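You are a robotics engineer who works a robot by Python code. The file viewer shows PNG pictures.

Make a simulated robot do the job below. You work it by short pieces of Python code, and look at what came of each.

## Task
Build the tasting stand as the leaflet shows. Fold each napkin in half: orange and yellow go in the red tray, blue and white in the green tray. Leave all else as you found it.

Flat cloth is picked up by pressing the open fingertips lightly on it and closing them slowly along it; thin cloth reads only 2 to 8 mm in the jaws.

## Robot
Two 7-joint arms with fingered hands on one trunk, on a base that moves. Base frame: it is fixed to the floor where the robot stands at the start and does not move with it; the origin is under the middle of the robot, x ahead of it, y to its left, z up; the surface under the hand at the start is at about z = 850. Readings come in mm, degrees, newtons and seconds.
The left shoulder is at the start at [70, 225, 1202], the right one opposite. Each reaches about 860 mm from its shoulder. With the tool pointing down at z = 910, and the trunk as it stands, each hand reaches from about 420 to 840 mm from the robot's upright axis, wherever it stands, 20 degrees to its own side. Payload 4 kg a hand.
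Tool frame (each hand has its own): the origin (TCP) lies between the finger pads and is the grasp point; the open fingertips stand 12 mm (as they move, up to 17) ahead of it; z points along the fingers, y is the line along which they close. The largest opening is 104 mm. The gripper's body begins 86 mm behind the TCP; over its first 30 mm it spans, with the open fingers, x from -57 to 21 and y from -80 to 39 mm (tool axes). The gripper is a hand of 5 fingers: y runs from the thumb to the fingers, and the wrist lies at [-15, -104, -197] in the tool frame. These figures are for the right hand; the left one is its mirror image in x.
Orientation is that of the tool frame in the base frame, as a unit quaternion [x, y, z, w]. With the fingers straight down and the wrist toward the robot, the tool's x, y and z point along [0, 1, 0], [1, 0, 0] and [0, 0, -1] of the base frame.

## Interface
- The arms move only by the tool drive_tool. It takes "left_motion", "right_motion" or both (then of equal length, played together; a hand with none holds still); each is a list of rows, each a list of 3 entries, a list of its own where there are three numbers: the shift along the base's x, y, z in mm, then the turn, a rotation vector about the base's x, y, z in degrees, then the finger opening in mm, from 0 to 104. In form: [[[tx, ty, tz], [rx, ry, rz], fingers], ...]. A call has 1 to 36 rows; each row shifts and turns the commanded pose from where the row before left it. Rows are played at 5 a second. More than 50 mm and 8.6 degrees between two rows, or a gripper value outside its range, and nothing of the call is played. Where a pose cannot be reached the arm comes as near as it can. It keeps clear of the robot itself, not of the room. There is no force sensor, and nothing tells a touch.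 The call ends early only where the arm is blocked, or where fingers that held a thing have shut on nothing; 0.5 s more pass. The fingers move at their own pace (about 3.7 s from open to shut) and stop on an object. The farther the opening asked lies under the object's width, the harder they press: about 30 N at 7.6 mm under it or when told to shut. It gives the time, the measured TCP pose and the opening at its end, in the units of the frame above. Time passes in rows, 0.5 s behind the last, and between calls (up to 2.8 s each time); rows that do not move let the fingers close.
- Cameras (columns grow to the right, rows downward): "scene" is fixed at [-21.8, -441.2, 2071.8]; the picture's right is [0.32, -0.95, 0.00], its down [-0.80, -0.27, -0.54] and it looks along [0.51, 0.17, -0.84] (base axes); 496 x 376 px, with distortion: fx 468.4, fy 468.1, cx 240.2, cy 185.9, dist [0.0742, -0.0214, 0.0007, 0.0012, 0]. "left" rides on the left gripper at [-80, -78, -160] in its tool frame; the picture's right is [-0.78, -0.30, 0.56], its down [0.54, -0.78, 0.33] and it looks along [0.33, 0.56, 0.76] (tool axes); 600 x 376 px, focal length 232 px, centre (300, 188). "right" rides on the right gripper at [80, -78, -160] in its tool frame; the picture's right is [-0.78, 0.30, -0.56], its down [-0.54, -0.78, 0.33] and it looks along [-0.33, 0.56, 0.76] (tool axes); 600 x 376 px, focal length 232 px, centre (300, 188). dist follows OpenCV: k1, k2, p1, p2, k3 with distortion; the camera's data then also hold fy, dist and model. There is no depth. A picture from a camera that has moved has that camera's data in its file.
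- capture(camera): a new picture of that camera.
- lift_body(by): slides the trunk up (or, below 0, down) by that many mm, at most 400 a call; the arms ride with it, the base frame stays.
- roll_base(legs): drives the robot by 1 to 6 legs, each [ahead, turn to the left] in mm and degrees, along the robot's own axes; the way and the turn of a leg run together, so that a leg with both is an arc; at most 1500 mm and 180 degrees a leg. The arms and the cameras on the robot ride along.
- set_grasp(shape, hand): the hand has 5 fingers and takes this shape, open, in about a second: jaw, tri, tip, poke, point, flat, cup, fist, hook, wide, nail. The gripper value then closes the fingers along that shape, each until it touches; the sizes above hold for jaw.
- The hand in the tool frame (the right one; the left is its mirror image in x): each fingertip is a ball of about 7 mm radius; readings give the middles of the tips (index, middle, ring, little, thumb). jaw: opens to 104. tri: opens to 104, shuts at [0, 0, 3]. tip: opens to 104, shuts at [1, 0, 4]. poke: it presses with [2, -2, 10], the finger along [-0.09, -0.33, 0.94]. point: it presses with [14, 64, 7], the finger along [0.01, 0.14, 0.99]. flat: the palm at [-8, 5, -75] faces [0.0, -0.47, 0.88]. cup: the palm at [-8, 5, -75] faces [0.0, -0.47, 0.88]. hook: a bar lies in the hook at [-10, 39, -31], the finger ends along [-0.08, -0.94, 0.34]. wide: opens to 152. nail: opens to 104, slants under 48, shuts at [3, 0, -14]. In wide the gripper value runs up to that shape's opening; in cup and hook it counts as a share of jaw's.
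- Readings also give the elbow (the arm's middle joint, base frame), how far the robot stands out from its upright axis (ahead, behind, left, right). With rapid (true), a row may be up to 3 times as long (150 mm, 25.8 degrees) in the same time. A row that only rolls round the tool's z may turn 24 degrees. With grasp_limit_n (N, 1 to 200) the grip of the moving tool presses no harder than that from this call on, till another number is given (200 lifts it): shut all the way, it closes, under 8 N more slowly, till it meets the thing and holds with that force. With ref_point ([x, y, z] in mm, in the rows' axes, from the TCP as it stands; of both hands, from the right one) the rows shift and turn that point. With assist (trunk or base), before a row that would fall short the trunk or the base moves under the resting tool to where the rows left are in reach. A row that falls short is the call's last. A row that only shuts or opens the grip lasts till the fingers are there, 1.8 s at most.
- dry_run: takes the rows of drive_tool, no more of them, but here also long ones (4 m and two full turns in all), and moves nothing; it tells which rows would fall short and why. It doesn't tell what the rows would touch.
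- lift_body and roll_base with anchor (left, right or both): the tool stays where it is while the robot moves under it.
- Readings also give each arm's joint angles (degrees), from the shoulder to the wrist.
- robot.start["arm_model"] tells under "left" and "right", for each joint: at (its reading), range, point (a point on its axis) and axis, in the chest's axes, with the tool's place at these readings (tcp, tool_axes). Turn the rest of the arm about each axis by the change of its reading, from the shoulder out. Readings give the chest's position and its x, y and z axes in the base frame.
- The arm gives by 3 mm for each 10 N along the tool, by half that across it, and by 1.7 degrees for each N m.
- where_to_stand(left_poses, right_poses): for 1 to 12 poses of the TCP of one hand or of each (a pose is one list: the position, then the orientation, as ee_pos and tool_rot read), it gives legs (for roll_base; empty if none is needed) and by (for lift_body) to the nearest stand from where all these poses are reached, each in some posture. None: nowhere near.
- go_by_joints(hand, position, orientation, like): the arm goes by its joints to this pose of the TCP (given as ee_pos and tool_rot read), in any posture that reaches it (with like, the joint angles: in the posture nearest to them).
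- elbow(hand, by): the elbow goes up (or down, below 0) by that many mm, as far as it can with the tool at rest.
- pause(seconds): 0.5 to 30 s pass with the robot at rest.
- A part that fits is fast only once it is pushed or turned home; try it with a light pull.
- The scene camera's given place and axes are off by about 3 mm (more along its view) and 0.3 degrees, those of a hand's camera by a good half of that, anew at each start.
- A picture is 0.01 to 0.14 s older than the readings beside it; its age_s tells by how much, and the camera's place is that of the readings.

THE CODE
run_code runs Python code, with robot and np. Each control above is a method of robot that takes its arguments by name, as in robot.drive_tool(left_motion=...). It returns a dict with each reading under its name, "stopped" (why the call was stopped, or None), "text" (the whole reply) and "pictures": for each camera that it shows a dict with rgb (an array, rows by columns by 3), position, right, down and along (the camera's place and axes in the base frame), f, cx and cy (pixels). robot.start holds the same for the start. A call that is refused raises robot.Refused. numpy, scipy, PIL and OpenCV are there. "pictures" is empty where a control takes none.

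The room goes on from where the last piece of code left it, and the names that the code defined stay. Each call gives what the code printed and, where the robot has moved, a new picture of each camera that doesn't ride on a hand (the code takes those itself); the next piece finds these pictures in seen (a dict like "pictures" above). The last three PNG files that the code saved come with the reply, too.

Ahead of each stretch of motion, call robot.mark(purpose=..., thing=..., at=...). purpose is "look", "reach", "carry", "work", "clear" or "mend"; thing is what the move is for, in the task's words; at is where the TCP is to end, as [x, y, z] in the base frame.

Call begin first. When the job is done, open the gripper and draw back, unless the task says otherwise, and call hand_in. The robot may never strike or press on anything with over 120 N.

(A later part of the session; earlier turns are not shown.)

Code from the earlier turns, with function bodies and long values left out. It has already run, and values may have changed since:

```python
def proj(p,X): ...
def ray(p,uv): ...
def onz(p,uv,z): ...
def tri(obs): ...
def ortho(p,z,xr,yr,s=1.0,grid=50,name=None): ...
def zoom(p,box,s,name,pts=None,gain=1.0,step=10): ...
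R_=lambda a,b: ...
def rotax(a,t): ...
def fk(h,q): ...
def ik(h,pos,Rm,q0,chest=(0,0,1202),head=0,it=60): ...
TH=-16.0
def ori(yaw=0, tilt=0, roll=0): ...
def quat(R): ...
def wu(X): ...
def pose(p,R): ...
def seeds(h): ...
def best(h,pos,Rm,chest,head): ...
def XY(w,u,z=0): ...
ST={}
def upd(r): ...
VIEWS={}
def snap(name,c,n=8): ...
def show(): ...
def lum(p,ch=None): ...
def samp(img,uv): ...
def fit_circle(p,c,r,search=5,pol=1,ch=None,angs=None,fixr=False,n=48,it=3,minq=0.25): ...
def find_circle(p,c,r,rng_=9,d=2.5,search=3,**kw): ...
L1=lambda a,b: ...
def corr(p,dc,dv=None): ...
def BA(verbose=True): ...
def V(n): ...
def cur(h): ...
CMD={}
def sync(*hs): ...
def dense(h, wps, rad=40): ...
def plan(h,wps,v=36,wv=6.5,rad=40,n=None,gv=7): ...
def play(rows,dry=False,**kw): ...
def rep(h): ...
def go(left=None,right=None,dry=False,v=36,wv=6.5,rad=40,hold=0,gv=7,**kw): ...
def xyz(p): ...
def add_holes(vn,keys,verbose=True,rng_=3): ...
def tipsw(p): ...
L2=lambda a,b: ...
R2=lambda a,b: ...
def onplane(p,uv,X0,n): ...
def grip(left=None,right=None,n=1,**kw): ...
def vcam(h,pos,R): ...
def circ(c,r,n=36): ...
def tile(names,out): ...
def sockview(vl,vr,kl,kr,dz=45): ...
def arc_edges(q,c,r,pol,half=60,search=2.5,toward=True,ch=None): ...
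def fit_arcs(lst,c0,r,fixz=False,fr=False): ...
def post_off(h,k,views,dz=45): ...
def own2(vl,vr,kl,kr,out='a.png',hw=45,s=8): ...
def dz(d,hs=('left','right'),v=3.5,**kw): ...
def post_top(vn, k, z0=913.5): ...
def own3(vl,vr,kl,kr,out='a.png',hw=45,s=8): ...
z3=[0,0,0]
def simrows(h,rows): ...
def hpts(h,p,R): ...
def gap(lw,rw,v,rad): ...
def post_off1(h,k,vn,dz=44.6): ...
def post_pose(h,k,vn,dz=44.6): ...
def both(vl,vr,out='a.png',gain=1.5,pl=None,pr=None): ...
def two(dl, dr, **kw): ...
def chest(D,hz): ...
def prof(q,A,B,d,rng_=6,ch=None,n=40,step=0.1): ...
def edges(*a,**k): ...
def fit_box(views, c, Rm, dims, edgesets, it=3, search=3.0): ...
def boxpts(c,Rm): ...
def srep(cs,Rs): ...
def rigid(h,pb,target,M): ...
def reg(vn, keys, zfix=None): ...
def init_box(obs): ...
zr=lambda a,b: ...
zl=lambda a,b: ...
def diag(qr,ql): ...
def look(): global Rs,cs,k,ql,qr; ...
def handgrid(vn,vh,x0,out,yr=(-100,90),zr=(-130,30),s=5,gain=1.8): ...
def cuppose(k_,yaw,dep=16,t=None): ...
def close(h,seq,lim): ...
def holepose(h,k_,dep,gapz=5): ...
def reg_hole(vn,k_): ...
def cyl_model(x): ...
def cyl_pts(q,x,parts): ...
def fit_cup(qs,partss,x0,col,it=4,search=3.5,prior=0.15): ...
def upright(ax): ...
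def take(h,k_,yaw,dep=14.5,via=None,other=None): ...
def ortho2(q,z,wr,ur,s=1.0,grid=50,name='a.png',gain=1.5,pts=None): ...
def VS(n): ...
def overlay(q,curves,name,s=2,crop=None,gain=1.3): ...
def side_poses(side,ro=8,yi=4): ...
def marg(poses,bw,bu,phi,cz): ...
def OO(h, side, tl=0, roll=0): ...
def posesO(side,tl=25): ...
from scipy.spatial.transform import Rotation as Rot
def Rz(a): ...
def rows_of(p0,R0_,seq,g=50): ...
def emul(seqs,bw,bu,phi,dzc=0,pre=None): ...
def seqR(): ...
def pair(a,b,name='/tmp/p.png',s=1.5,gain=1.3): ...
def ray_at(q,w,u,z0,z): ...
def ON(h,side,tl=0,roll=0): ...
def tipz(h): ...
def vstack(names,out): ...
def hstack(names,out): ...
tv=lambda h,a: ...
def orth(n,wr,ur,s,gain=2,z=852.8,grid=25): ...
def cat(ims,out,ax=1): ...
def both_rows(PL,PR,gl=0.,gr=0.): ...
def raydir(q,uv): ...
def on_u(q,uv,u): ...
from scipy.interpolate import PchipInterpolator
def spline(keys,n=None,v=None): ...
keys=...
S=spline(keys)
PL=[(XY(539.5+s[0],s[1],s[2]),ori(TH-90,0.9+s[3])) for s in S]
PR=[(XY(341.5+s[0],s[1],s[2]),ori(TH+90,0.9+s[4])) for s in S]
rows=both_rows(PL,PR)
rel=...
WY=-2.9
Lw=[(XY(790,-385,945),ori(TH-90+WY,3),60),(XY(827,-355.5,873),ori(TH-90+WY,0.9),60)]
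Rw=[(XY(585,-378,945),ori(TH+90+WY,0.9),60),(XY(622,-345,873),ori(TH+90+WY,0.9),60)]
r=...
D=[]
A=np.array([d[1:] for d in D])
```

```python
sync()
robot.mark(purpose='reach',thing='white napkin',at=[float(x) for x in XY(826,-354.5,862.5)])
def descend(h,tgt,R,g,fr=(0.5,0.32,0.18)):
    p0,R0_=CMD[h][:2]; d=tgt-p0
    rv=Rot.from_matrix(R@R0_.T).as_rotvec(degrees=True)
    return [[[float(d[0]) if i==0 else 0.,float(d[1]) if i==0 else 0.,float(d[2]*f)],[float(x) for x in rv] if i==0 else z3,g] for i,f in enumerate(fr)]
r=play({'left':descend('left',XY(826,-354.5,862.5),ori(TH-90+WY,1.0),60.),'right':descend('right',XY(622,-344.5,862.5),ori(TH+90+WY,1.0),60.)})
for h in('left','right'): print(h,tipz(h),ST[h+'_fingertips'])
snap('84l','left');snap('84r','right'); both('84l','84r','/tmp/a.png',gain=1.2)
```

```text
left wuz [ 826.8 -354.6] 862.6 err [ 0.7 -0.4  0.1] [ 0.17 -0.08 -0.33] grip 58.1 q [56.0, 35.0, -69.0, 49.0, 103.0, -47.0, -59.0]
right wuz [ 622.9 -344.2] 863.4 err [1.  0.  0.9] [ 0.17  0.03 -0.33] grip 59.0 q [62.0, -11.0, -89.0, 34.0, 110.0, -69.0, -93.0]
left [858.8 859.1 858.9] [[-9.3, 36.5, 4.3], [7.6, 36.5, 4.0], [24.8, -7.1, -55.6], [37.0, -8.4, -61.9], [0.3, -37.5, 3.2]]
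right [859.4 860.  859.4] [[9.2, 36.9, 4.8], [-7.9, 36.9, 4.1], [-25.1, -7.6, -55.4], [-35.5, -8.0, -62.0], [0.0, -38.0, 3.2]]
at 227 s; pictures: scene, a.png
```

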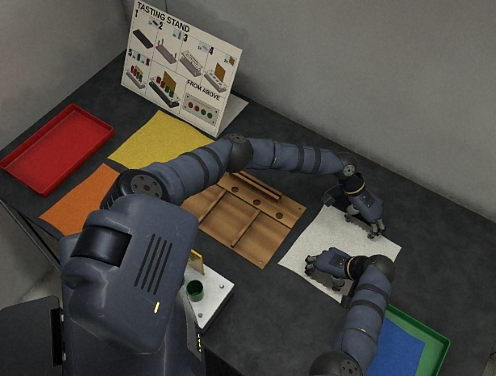

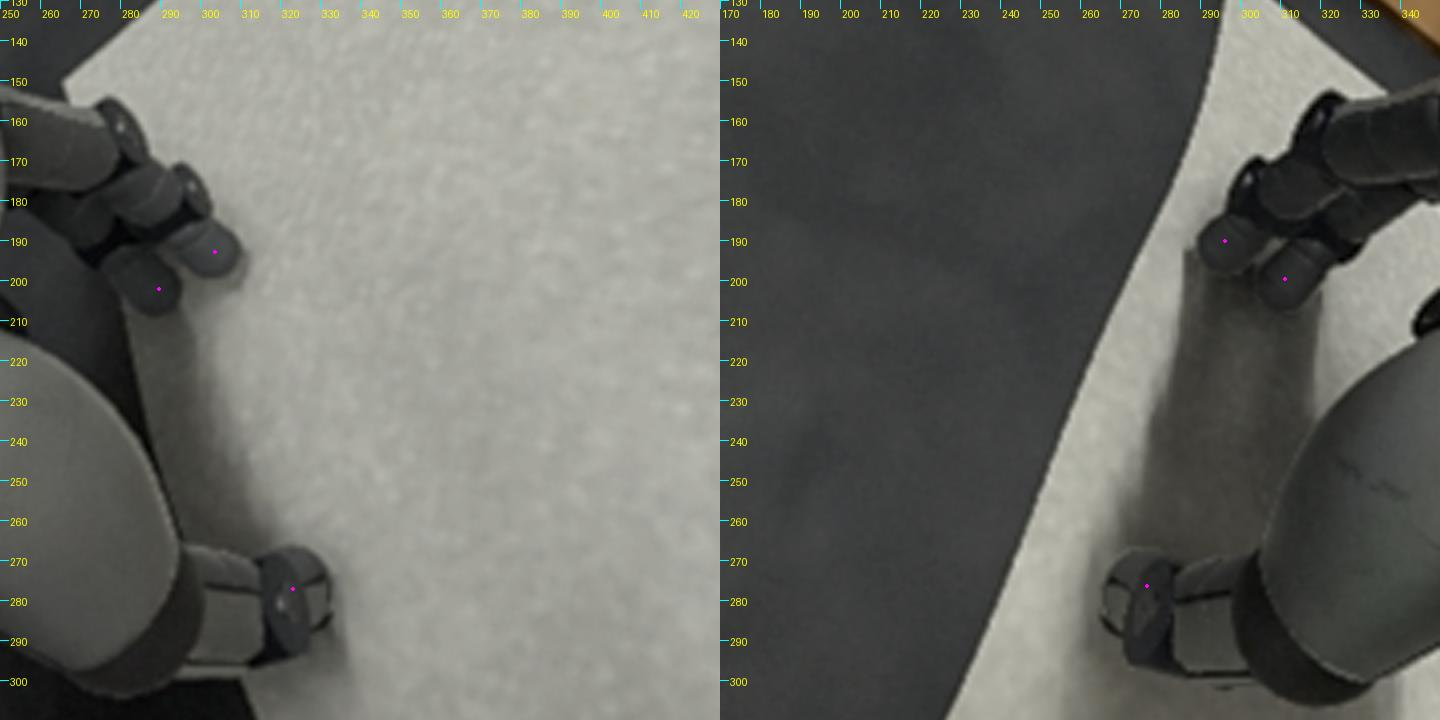

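```python
robot.mark(purpose='work',thing='white napkin',at=[float(x) for x in XY(826,-354.5,862)])
def closing(h,gs,dz0=0.,tilt=0.):
    ax=CMD[h][1][:,0]  # tool x
    t1=Rot.from_matrix(ori(0,1)@ori(0,0).T).as_rotvec(degrees=True)@ori(0,0)[:,0]
    n=len(gs)
    return [[[0,0,dz0 if i==0 else 0.],[float(x) for x in ax*t1*tilt/n],float(g)] for i,g in enumerate(gs)]
gs=[55,52,49,46,43,40,37,34,31,28,25]
r=play({'left':closing('left',gs,-0.5,0.6),'right':closing('right',gs,0,0.6)})
for h in('left','right'): print(h,tipz(h),ST[h+'_fingertips'])
snap('85l','left');snap('85r','right'); both('85l','85r','/tmp/a.png',gain=1.2)
cat([orth('85l',(560,890),(-510,-190),2,gain=1.1),orth('85r',(560,890),(-510,-190),2,gain=1.1)],'/tmp/b.png',1)
```

```text
STOPPED: stopped in row 2 (left hand): the held thing left the tool; the commanded pose is now the measured one
time_s: 228.1
left_ee_pos: [696.5, -569.3, 862.6]
left_tool_rot: [0.986, -0.167, 0.0, 0.007]
left_gripper_width: 49.6
left_shape: tri
left_fingertips: [[-9.3, 32.6, 4.1], [9.2, 32.6, 3.3], [24.8, -7.9, -56.8], [35.6, -7.7, -63.1], [-0.1, -34.4, 2.9]]
left_joint angles: [55.9, 35.3, -69.3, 49.0, 102.8, -47.1, -59.2]
left_elbow: [618.0, -209.0, 1160.0]
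right_ee_pos: [503.4, -504.0, 863.5]
right_tool_rot: [0.168, 0.986, 0.01, 0.001]
right_gripper_width: 48.5
right_shape: tri
right_fingertips: [[8.8, 30.7, 4.5], [-8.7, 31.2, 4.3], [-24.1, -6.7, -56.7], [-37.3, -7.9, -63.7], [-0.4, -31.8, 3.5]]
right_joint angles: [62.5, -11.1, -88.8, 33.7, 109.4, -68.6, -92.9]
right_elbow: [196.0, -553.0, 1164.0]
left joints allow a turn about the tool's z of: [20.0, -20.0]
right joints allow a turn about the tool's z of: [40.0, 0.0]
trunk travel left (down, up): [-806.0, 134.0]
robot x, y, heading: [114.8, -179.0, -55.7]
stands out: [710.0, 270.0, 470.0, 310.0]
chest position: [114.5, -180.3, 1311.3]
chest axes: [[0.5606, -0.8281, 0.0002], [0.8281, 0.5606, 0.0004], [-0.0005, 0.0, 1.0]]
stopped in row 2 (left hand): the held thing left the tool; the commanded pose is now the measured one
left wuz [ 826.4 -355.3] 862.6 err [ 0.2 -0.9  0.6] [ 0.72 -0.39 -0.32] grip 49.6 q [56.0, 35.0, -69.0, 49.0, 103.0, -47.0, -59.0]
right wuz [ 622.8 -345.7] 863.5 err [ 0.5 -1.4  1. ] [-0.4   0.22 -0.44] grip 48.5 q [62.0, -11.0, -89.0, 34.0, 109.0, -69.0, -93.0]
left [858.9 859.8 859.2] [[-9.3, 32.6, 4.1], [9.2, 32.6, 3.3], [24.8, -7.9, -56.8], [35.6, -7.7, -63.1], [-0.1, -34.4, 2.9]]
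right [859.6 859.8 859.4] [[8.8, 30.7, 4.5], [-8.7, 31.2, 4.3], [-24.1, -6.7, -56.7], [-37.3, -7.9, -63.7], [-0.4, -31.8, 3.5]]
at 229 s; pictures: scene, a.png, b.png
```

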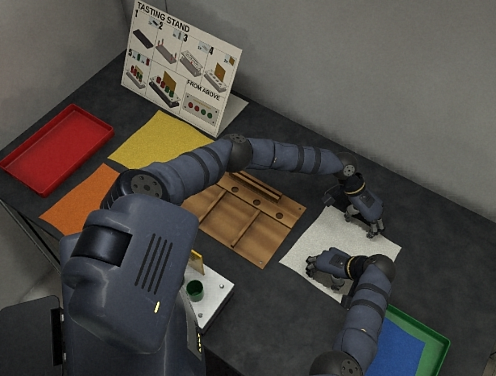

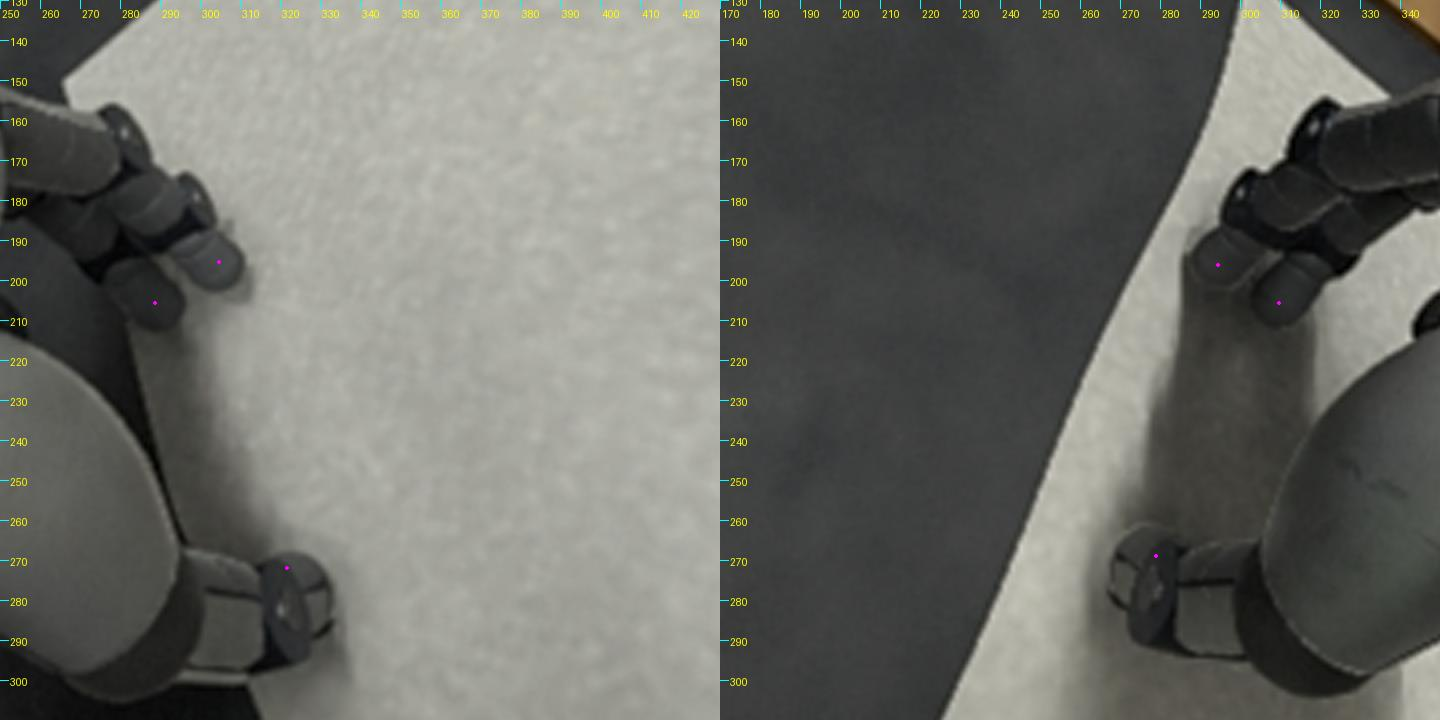

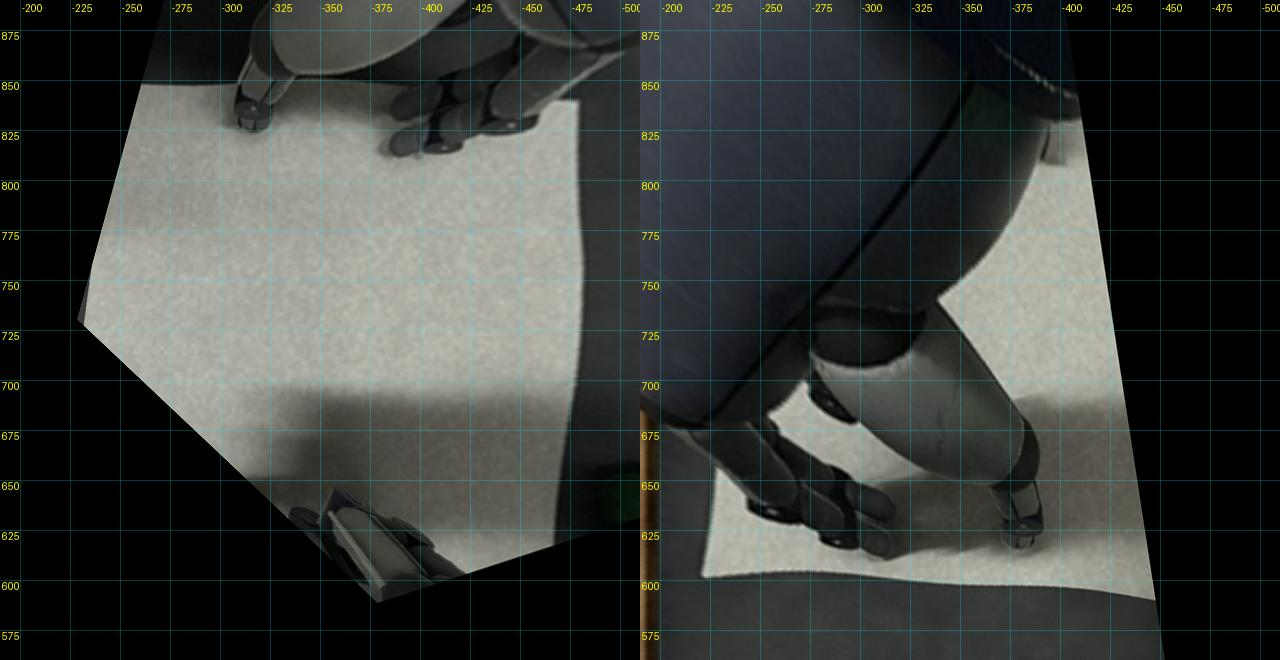

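```python
import io,contextlib
def quiet(f,*a,**k):
    b=io.StringIO()
    with contextlib.redirect_stdout(b): r=f(*a,**k)
    return r
def close_to(gend,press={'left':0.,'right':0.},step=3.,tilt=0.,tries=4,hs=('left','right')):
    for k in range(tries):
        g0=max(ST[h+'_gripper_width'] for h in hs)
        gs=list(np.arange(g0-step-0.5,gend+step*0.9,-step))+[gend]
        gs=[g for g in gs if g>=12 or g==gend or True]
        rows={h:closing(h,[min(g,max(gend,ST[h+'_gripper_width']-0.5)) for g in gs],-press[h],tilt if k==0 else 0) for h in hs}
        r=quiet(play,rows)
        print('try',k,r['stopped'],[(h,ST[h+'_gripper_width'],ST[h+'_ee_pos'][2],round(CMD[h][0][2],1)) for h in hs])
        if not r['stopped']: break
        sync(); press={h:0.8 for h in hs}
    return r
sync()
r=close_to(25,{'left':1.0,'right':0.8},tilt=0.5)
for h in('left','right'): print(h,tipz(h),ST[h+'_fingertips'])
snap('86l','left');snap('86r','right'); both('86l','86r','/tmp/a.png',gain=1.2)
cat([orth('86l',(560,890),(-510,-190),2,gain=1.1),orth('86r',(560,890),(-510,-190),2,gain=1.1)],'/tmp/b.png',1)
```

```text
try 0 None [('left', 51.2, 863.0, np.float64(861.6)), ('right', 27.9, 864.0, np.float64(862.7))]
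left [859.6 859.7 859.4] [[-9.3, 32.6, 4.1], [8.8, 32.8, 4.0], [25.6, -7.9, -55.2], [36.1, -9.3, -62.0], [0.8, -32.8, 2.9]]
right [860.5 860.9 860.2] [[8.8, 20.2, 4.0], [-8.5, 18.9, 3.6], [-24.4, -6.5, -54.7], [-37.1, -8.4, -61.8], [1.0, -23.0, 3.2]]
at 239 s; pictures: scene, a.png, b.png
```

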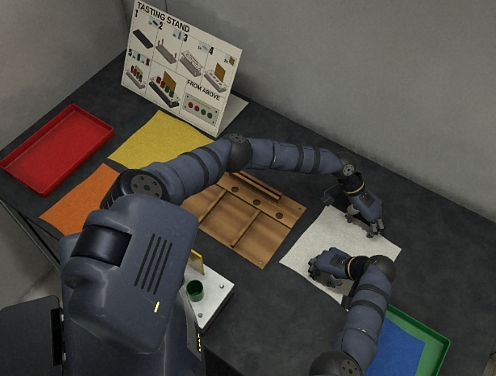

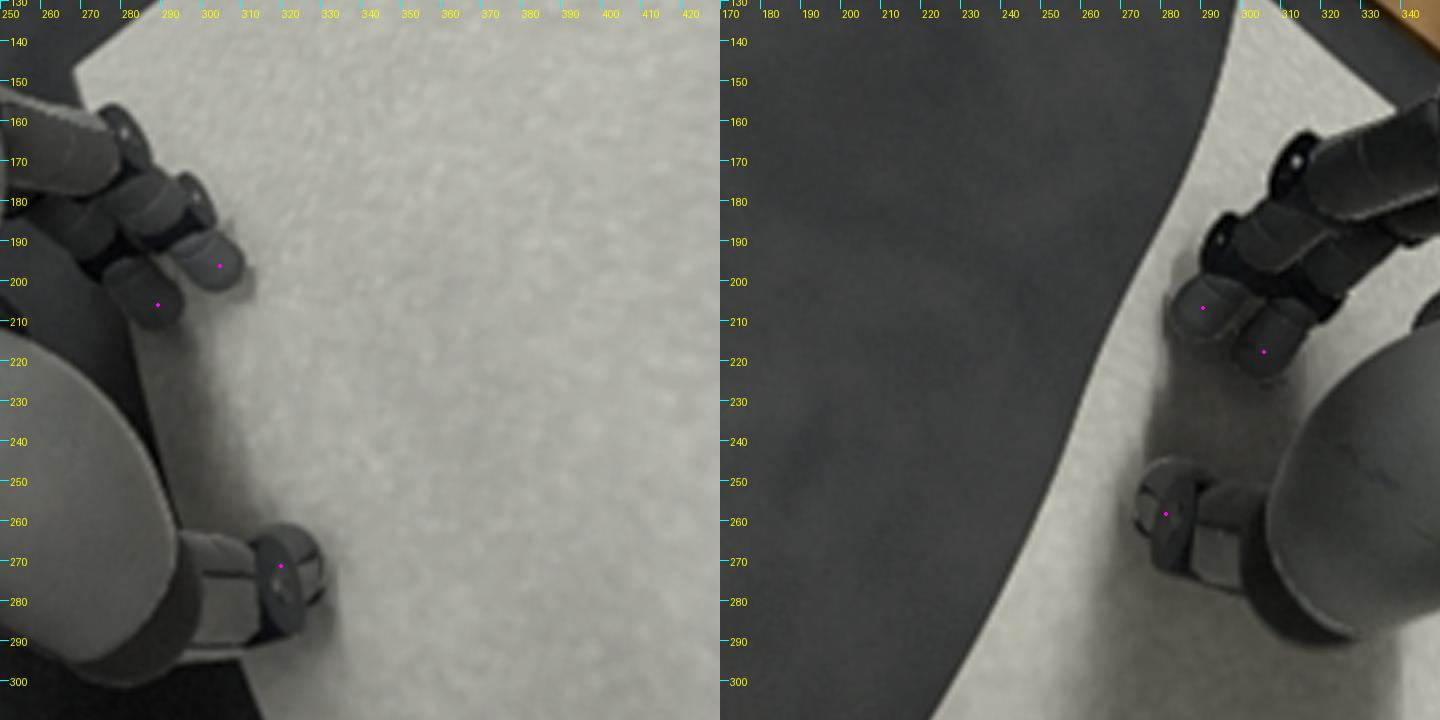

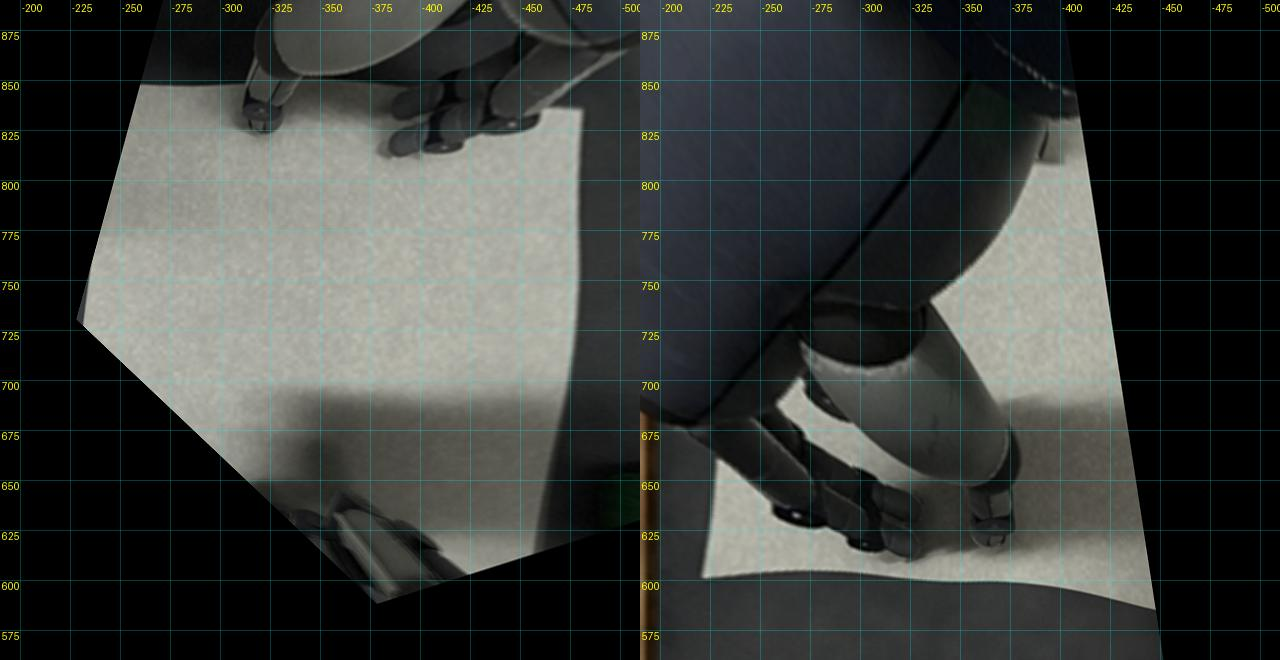

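```python
robot.mark(purpose='work',thing='white napkin',at=[float(x) for x in XY(622,-345,862.5)])
rr=closing('right',[24],-0.2,-0.9)+[[z3,z3,float(g)] for g in (21,18,15,12)]
r=quiet(play,{'right':rr}); print(r['stopped'],ST['time_s'])
for h in('left','right'): rep(h); print(h,tipz(h),ST[h+'_fingertips'])
snap('87l','left');snap('87r','right'); both('87l','87r','/tmp/a.png',gain=1.2)
cat([orth('87l',(560,890),(-510,-190),2,gain=1.1),orth('87r',(560,890),(-510,-190),2,gain=1.1)],'/tmp/b.png',1)
```

```text
None 241.1
left wuz [ 826.9 -354.5] 862.9 err [0.6 0.6 1.3] [ 0.06  0.14 -0.  ] grip 51.9 q [56.0, 36.0, -69.0, 49.0, 103.0, -47.0, -60.0]
left [859.5 859.6 858.4] [[-9.3, 32.6, 4.1], [8.8, 32.8, 4.0], [25.6, -7.9, -55.2], [36.1, -9.3, -62.0], [-0.4, -34.6, 3.7]]
right wuz [ 623.3 -344.4] 863.0 err [0.8 1.1 0.5] [ 0.26 -0.11  0.23] grip 11.4 q [62.0, -11.0, -89.0, 34.0, 109.0, -69.0, -93.0]
right [858.7 859.4 860.8] [[8.6, 12.3, 4.5], [-9.1, 12.6, 3.8], [-24.7, -6.8, -56.1], [-36.2, -7.9, -62.2], [-0.4, -12.1, 2.0]]
at 244 s; pictures: scene, a.png, b.png
```

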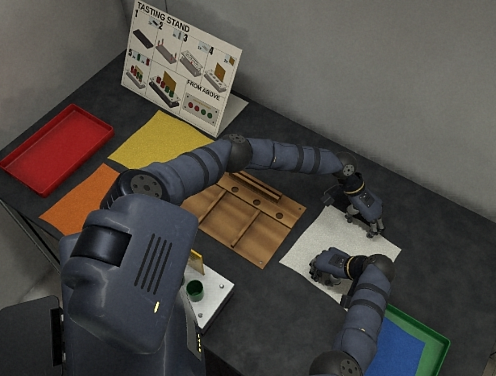

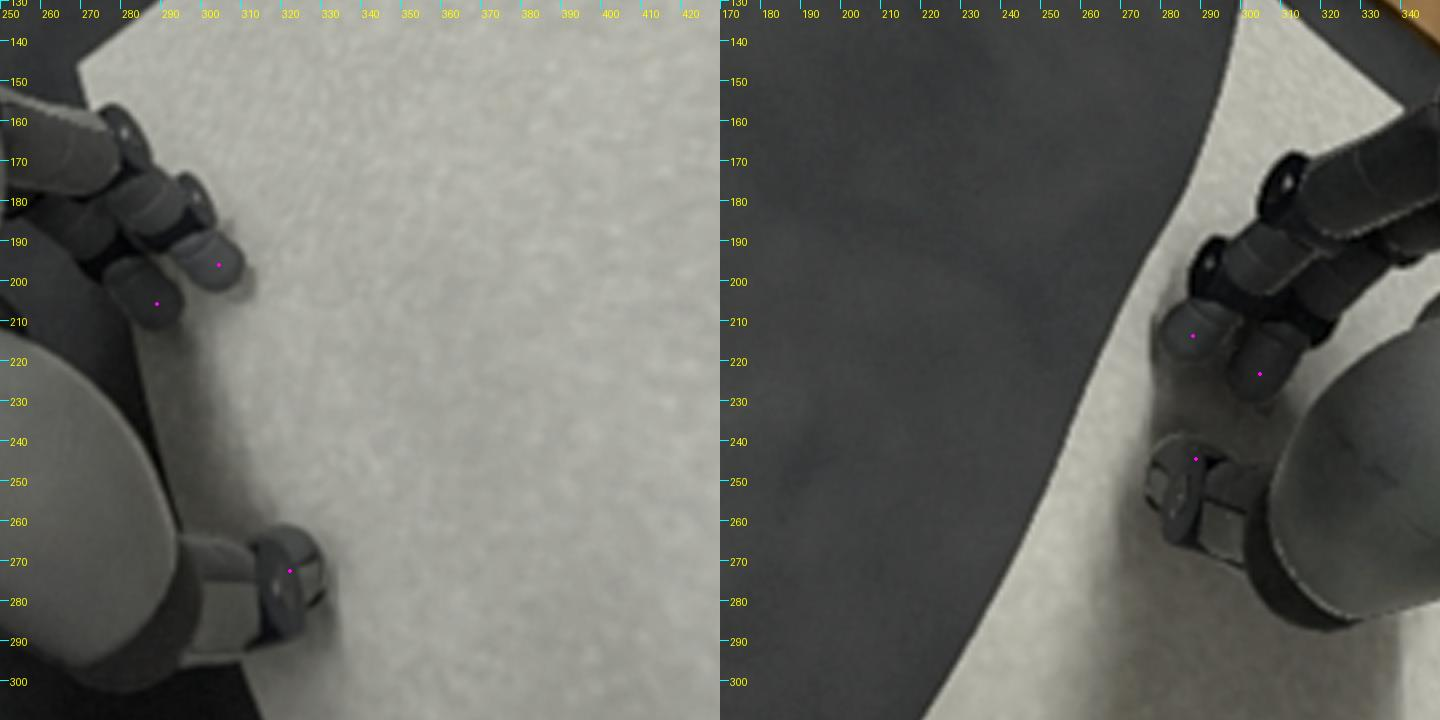

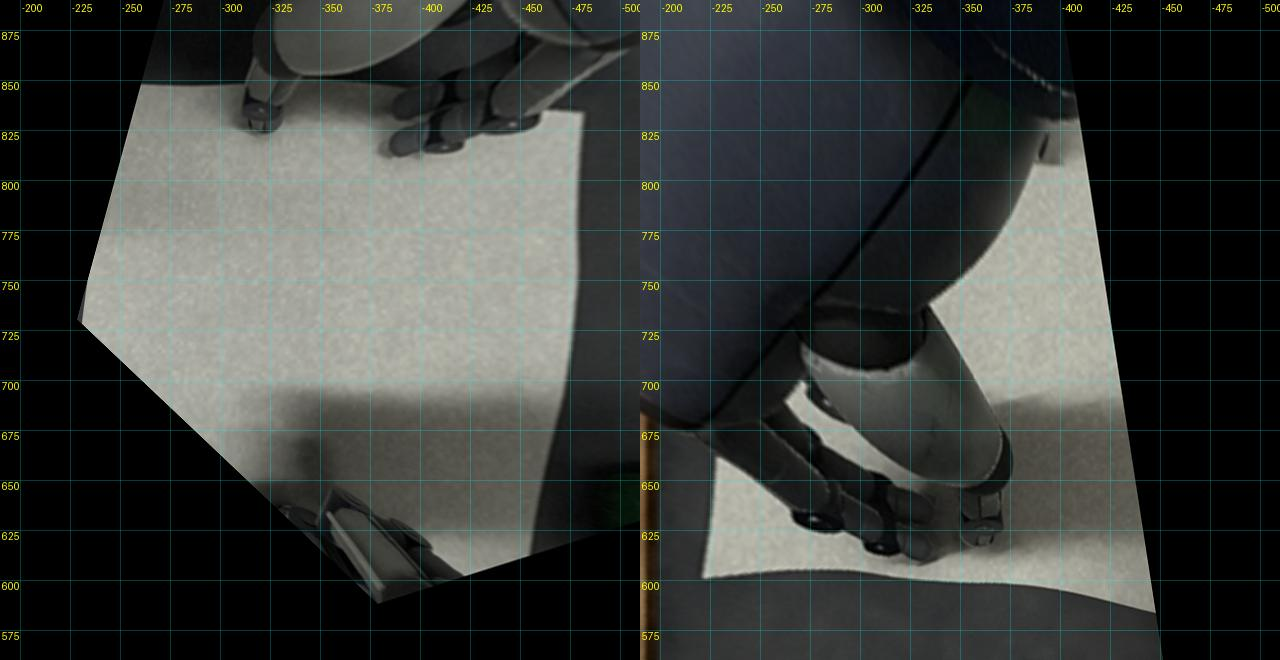

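```python
robot.mark(purpose='work',thing='white napkin',at=[float(x) for x in XY(826,-355,862)])
rl=[[z3,z3,25.]]
r=quiet(play,{'left':rl},grasp_limit_n=30); print(r['stopped'],ST['time_s'])
for h in('left','right'): rep(h); print(h,tipz(h),ST[h+'_fingertips'])
snap('88l','left');snap('88r','right'); both('88l','88r','/tmp/a.png',gain=1.2)
cat([orth('88l',(560,890),(-510,-190),2,gain=1.1),orth('88r',(560,890),(-510,-190),2,gain=1.1)],'/tmp/b.png',1)
```

```text
None 245.0
left wuz [ 826.7 -354.5] 863.0 err [0.5 0.7 1.4] [ 0.06  0.14 -0.  ] grip 51.9 q [56.0, 36.0, -69.0, 49.0, 103.0, -47.0, -60.0]
left [859.6 859.7 858.5] [[-9.3, 32.6, 4.1], [8.8, 32.8, 4.0], [25.6, -7.9, -55.2], [36.1, -9.3, -62.0], [-0.4, -34.6, 3.7]]
right wuz [ 623.1 -344.3] 863.4 err [0.7 1.3 0.9] [ 0.15 -0.1   0.23] grip 12.8 q [62.0, -11.0, -89.0, 34.0, 109.0, -69.0, -93.0]
right [860.1 859.8 860. ] [[8.1, 13.4, 3.5], [-9.1, 12.6, 3.8], [-25.6, -7.0, -54.9], [-36.2, -7.9, -62.2], [-0.2, -15.2, 3.2]]
at 246 s; pictures: scene, a.png, b.png
```

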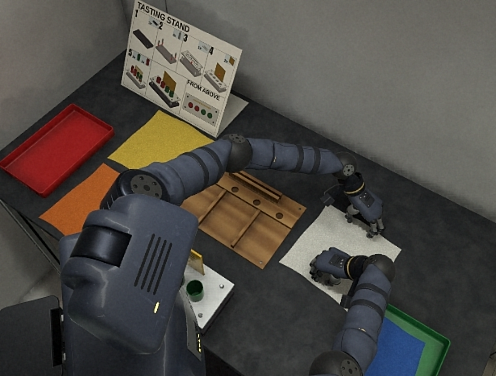

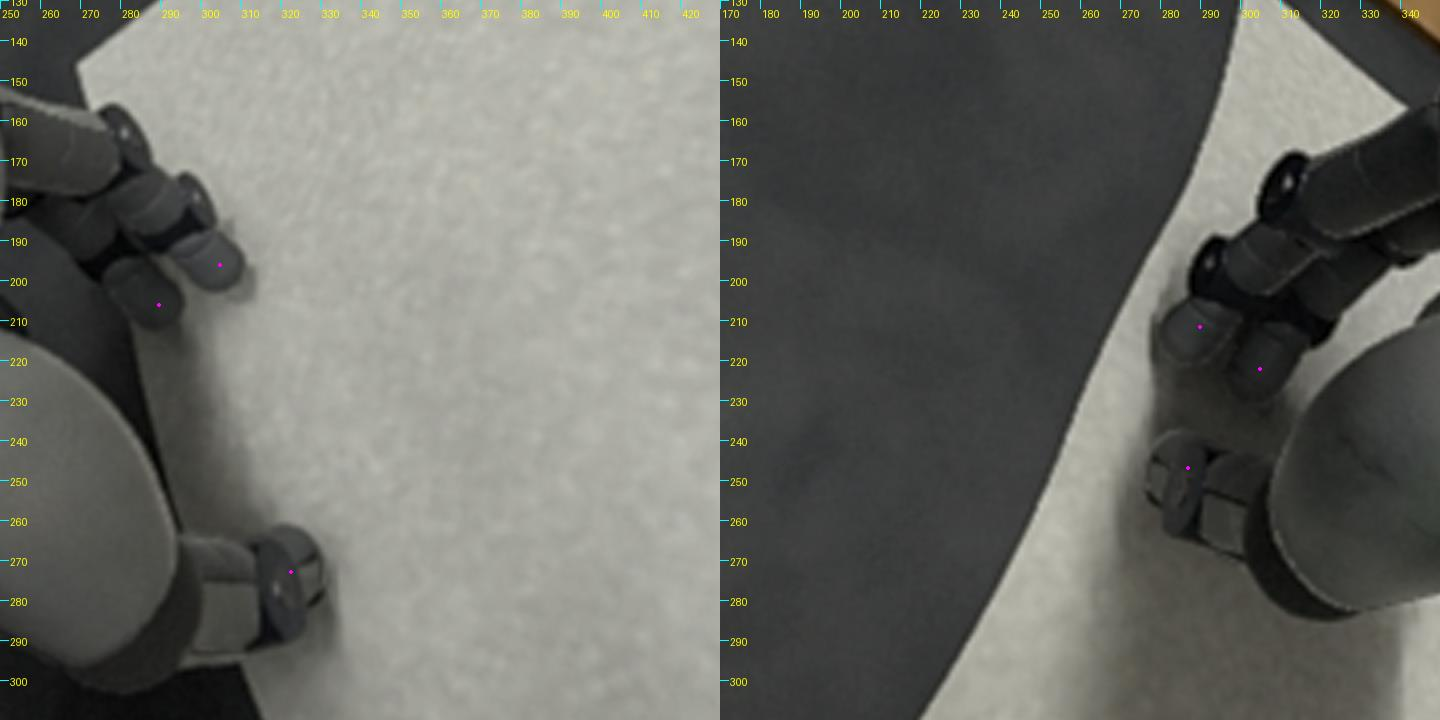

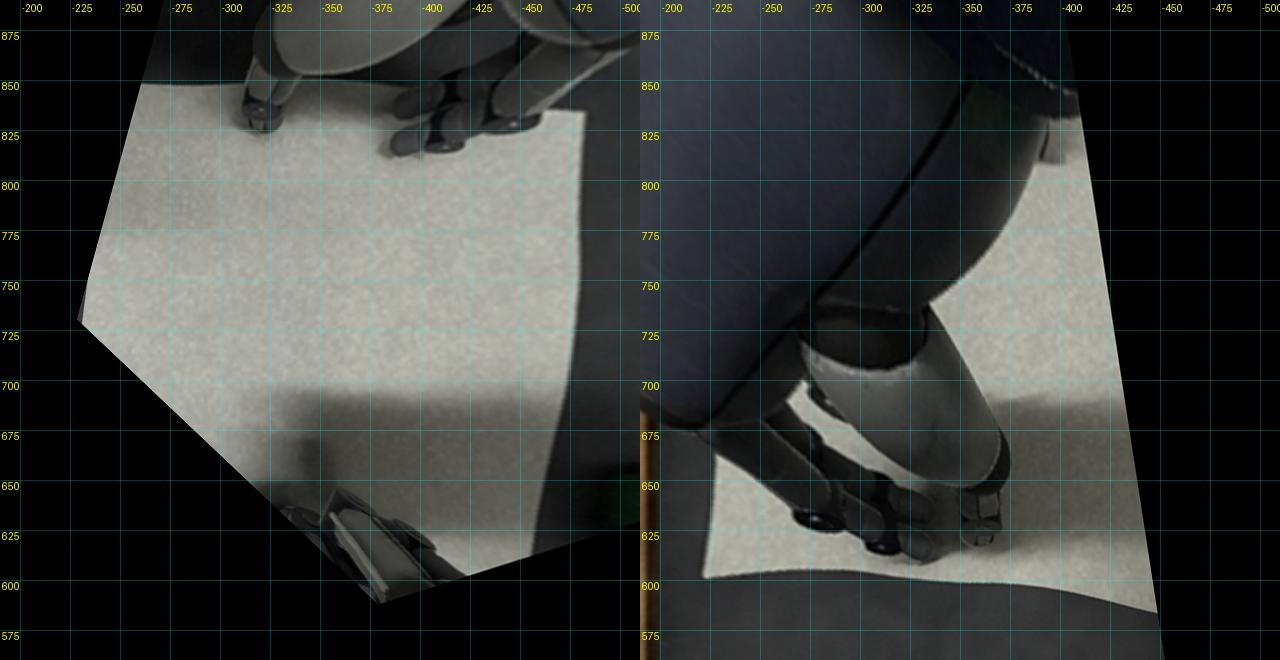

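```python
robot.mark(purpose='work',thing='white napkin',at=[float(x) for x in XY(826,-355,862)])
r=quiet(play,{'left':[[z3,z3,0.]]}); print(r['stopped'],ST['time_s'])
for h in('left','right'): rep(h); print(h,tipz(h),ST[h+'_fingertips'])
snap('89l','left');snap('89r','right'); both('89l','89r','/tmp/a.png',gain=1.2)
cat([orth('89l',(560,890),(-510,-190),2,gain=1.1),orth('89r',(560,890),(-510,-190),2,gain=1.1)],'/tmp/b.png',1)
```

```text
stopped in row 1 (right hand): the held thing left the tool; the commanded pose is now the measured one 248.4
left wuz [ 826.8 -354. ] 863.1 err [0.7 1.1 1.5] [ 0.15  0.   -0.11] grip 51.3 q [56.0, 36.0, -69.0, 49.0, 103.0, -47.0, -59.0]
left [859.6 859.8 858.8] [[-9.3, 32.6, 4.1], [8.8, 32.8, 4.0], [25.6, -7.9, -55.2], [36.1, -9.3, -62.0], [-0.4, -32.4, 3.7]]
right wuz [ 623.5 -345. ] 863.7 err [0.8 0.5 1.2] [0.17 0.02 0.11] grip 11.4 q [62.0, -11.0, -89.0, 34.0, 109.0, -69.0, -93.0]
right [859.5 860.1 860.6] [[8.8, 12.2, 4.4], [-9.1, 12.6, 3.8], [-25.6, -7.0, -54.9], [-36.2, -7.9, -62.2], [0.1, -14.0, 2.9]]
at 256 s; pictures: scene, a.png, b.png
```

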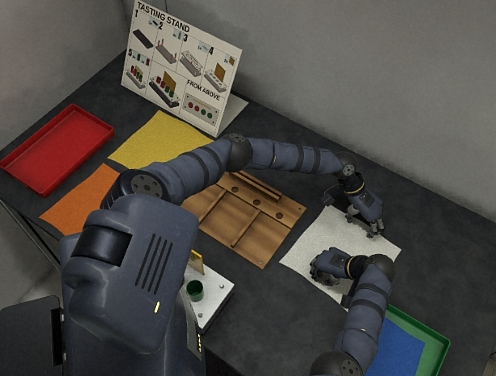

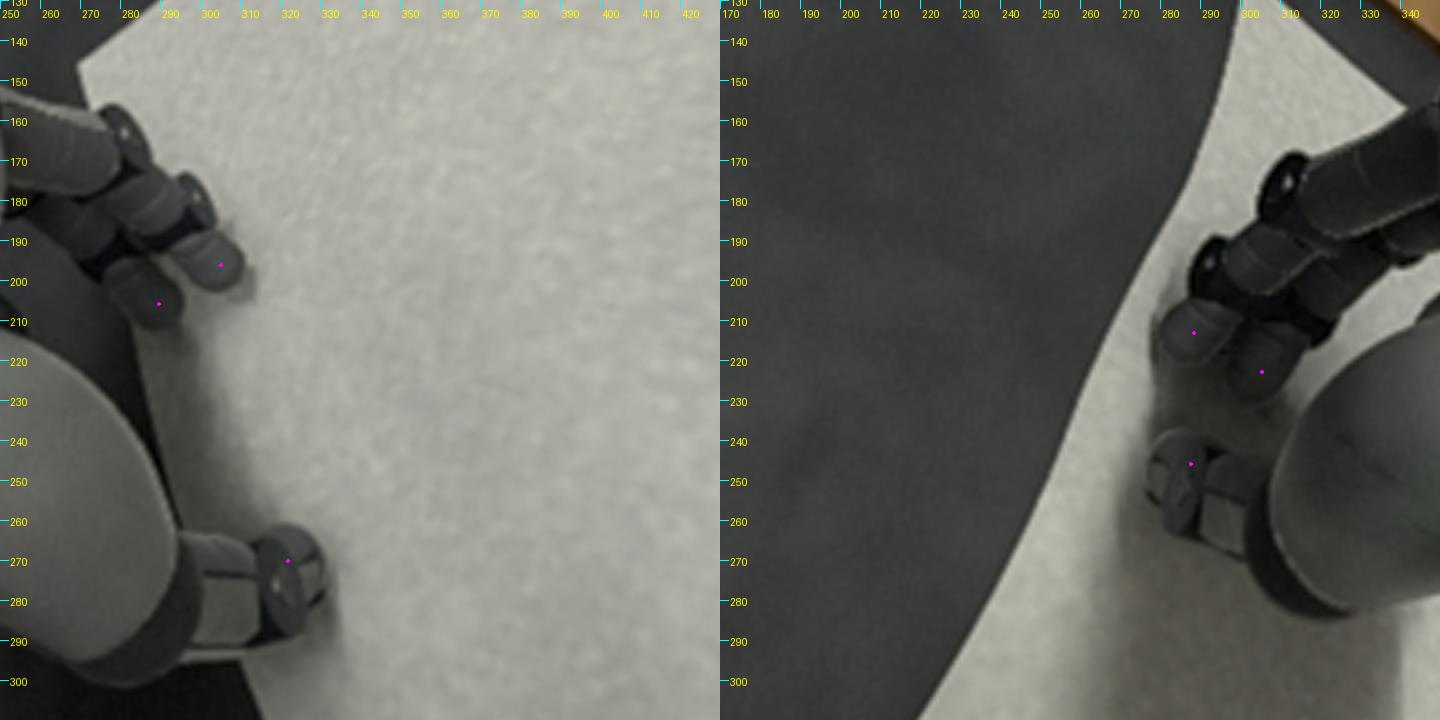

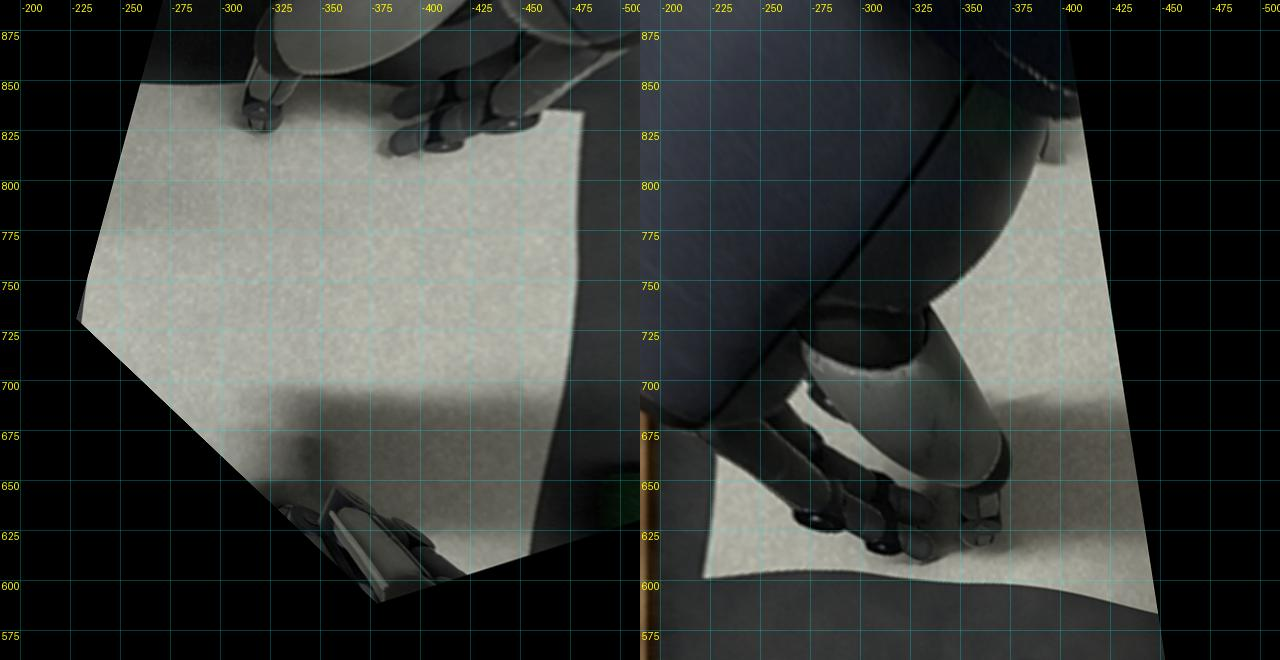

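```python
sync()
robot.mark(purpose='mend',thing='white napkin',at=[float(x) for x in XY(824,-354.5,861.2)])
def restroke(h,tgt,R,g,n=10):
    p0,R0_=CMD[h][:2]; g0=ST[h+'_gripper_width']
    seq=[(p0+[0,0,5],R0_,min(g,g0+4)),(p0+[0,0,6],R0_,g)]
    for i in range(1,n+1):
        f=i/n; q=p0+(tgt-p0)*f; q[2]=p0[2]+6-1.5*f
        seq.append((q,(Rot.from_rotvec(Rot.from_matrix(R@R0_.T).as_rotvec()*f).as_matrix()@R0_),g))
    seq+= [(tgt+[0,0,3],R,g),(tgt,R,g)]
    return rows_of(p0,R0_,seq,g)
r=quiet(play,{'left':restroke('left',XY(824,-354.5,861.4),ori(TH-90+WY,0.8),74.),'right':restroke('right',XY(623,-339,861.6),ori(TH+90+WY,0.8),74.)},grasp_limit_n=30); print(r['stopped'],ST['time_s'])
for h in('left','right'): rep(h); print(h,tipz(h),ST[h+'_fingertips'])
snap('90l','left',2);snap('90r','right',2); both('90l','90r','/tmp/a.png',gain=1.2)
cat([orth('90l',(560,890),(-510,-190),2,gain=1.1),orth('90r',(560,890),(-510,-190),2,gain=1.1)],'/tmp/b.png',1)
```

```text
None 259.7
left wuz [ 824.  -355.9] 862.4 err [-0.4 -1.3  1. ] [0.04 0.33 0.14] grip 73.4 q [56.0, 36.0, -69.0, 50.0, 102.0, -47.0, -58.0]
left [858.3 858.4 858.3] [[-8.3, 43.7, 4.8], [9.2, 43.9, 4.6], [25.6, -7.9, -55.2], [36.1, -9.3, -62.0], [-0.5, -44.7, 3.4]]
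right wuz [ 623.  -338.8] 863.0 err [0.1 0.2 1.4] [ 0.13 -0.   -0.33] grip 75.0 q [62.0, -11.0, -88.0, 34.0, 108.0, -68.0, -92.0]
right [859.2 860.9 860. ] [[8.6, 43.0, 4.5], [-8.2, 43.5, 2.8], [-25.6, -7.0, -54.9], [-36.2, -7.9, -62.2], [-0.2, -46.5, 2.3]]
at 260 s; pictures: scene, a.png, b.png
```

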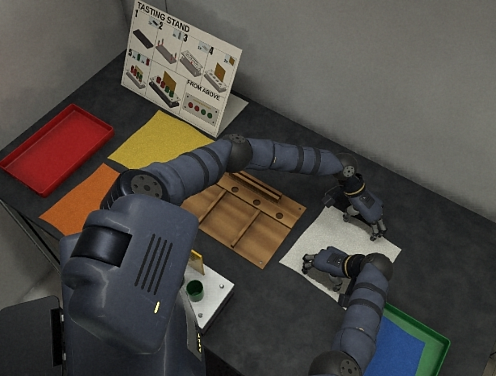

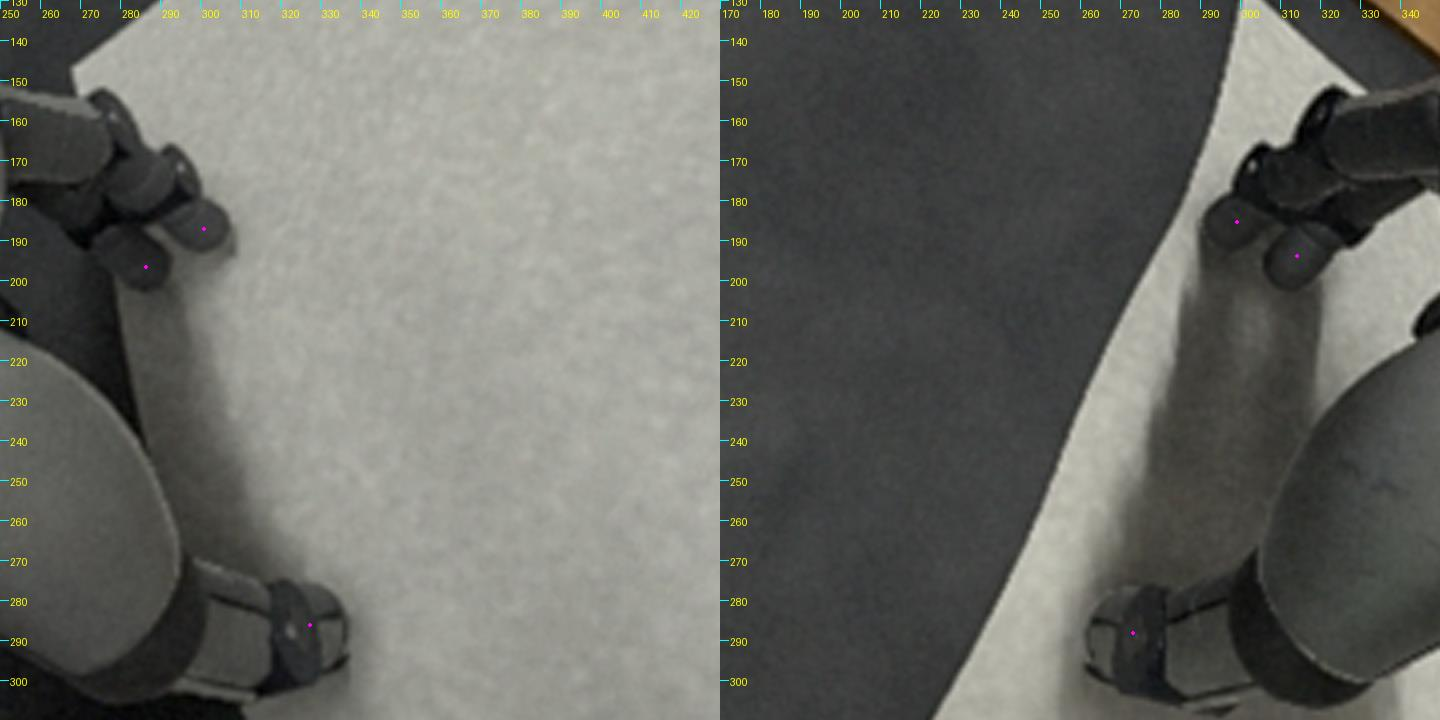

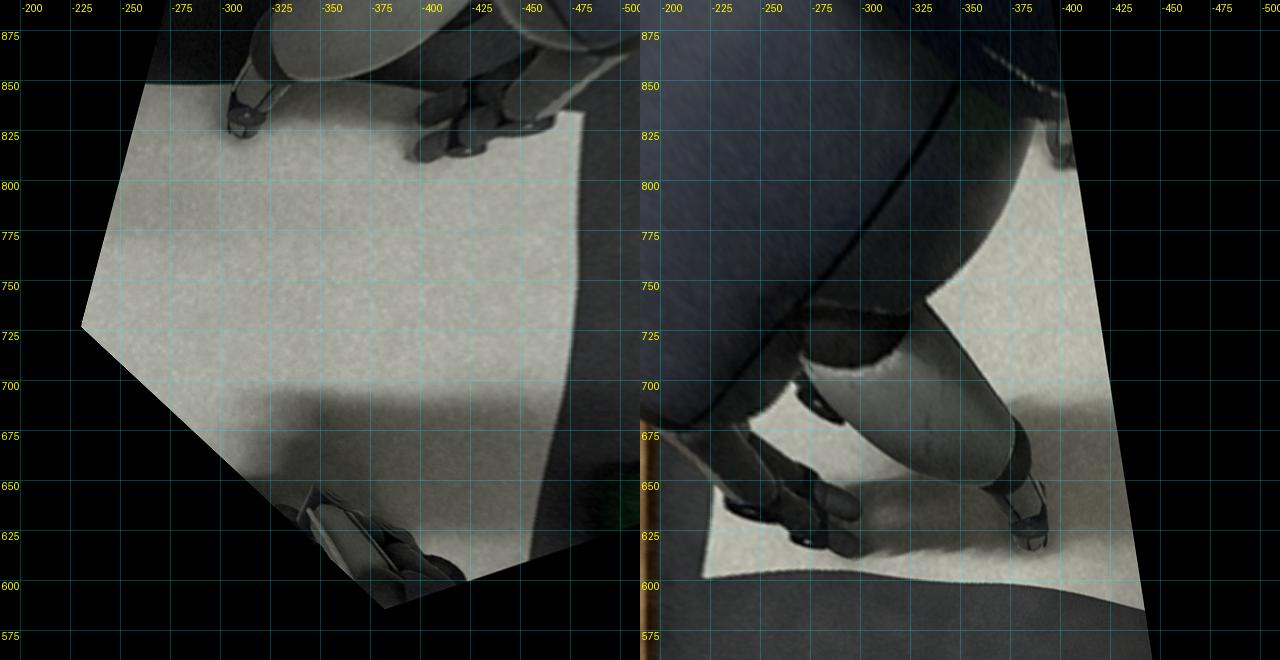

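```python
robot.mark(purpose='work',thing='white napkin',at=[float(x) for x in XY(824,-354.5,861)])
gs=[74,70,66,62,58,54,50,46,42]
r=quiet(play,{'left':closing('left',gs,-0.8,0.),'right':closing('right',gs,-0.5,0.)}); print(r['stopped'],ST['time_s'])
def look(n,wr=(560,890),ur=(-510,-190),gain=1.1):
    for h in('left','right'): rep(h); print(h,tipz(h),ST[h+'_fingertips'])
    snap(f'{n}l','left',2);snap(f'{n}r','right',2); both(f'{n}l',f'{n}r','/tmp/a.png',gain=gain*1.1)
    cat([orth(f'{n}l',wr,ur,2,gain=gain),orth(f'{n}r',wr,ur,2,gain=gain)],'/tmp/b.png',1)
look(91)
```

```text
stopped in row 4 (left hand): the held thing left the tool; the commanded pose is now the measured one 262.8
left wuz [ 824.  -358.3] 862.5 err [-1.1 -3.6  1.9] [0.15 0.31 0.14] grip 64.4 q [56.0, 35.0, -69.0, 50.0, 102.0, -47.0, -58.0]
left [859.4 858.4 858.5] [[-9.0, 39.4, 3.7], [8.1, 37.8, 4.5], [24.8, -7.0, -55.1], [35.3, -7.9, -62.0], [-0.1, -41.7, 3.5]]
right wuz [ 623.6 -337.8] 862.9 err [0.9 1.  1.8] [0.02 0.01 0.01] grip 67.0 q [62.0, -12.0, -88.0, 34.0, 108.0, -68.0, -92.0]
right [859.6 859.1 860.4] [[9.5, 39.1, 3.9], [-9.0, 38.7, 4.3], [-25.6, -7.0, -54.9], [-37.4, -8.3, -61.5], [0.6, -46.7, 1.8]]
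at 263 s; pictures: scene, a.png, b.png
```

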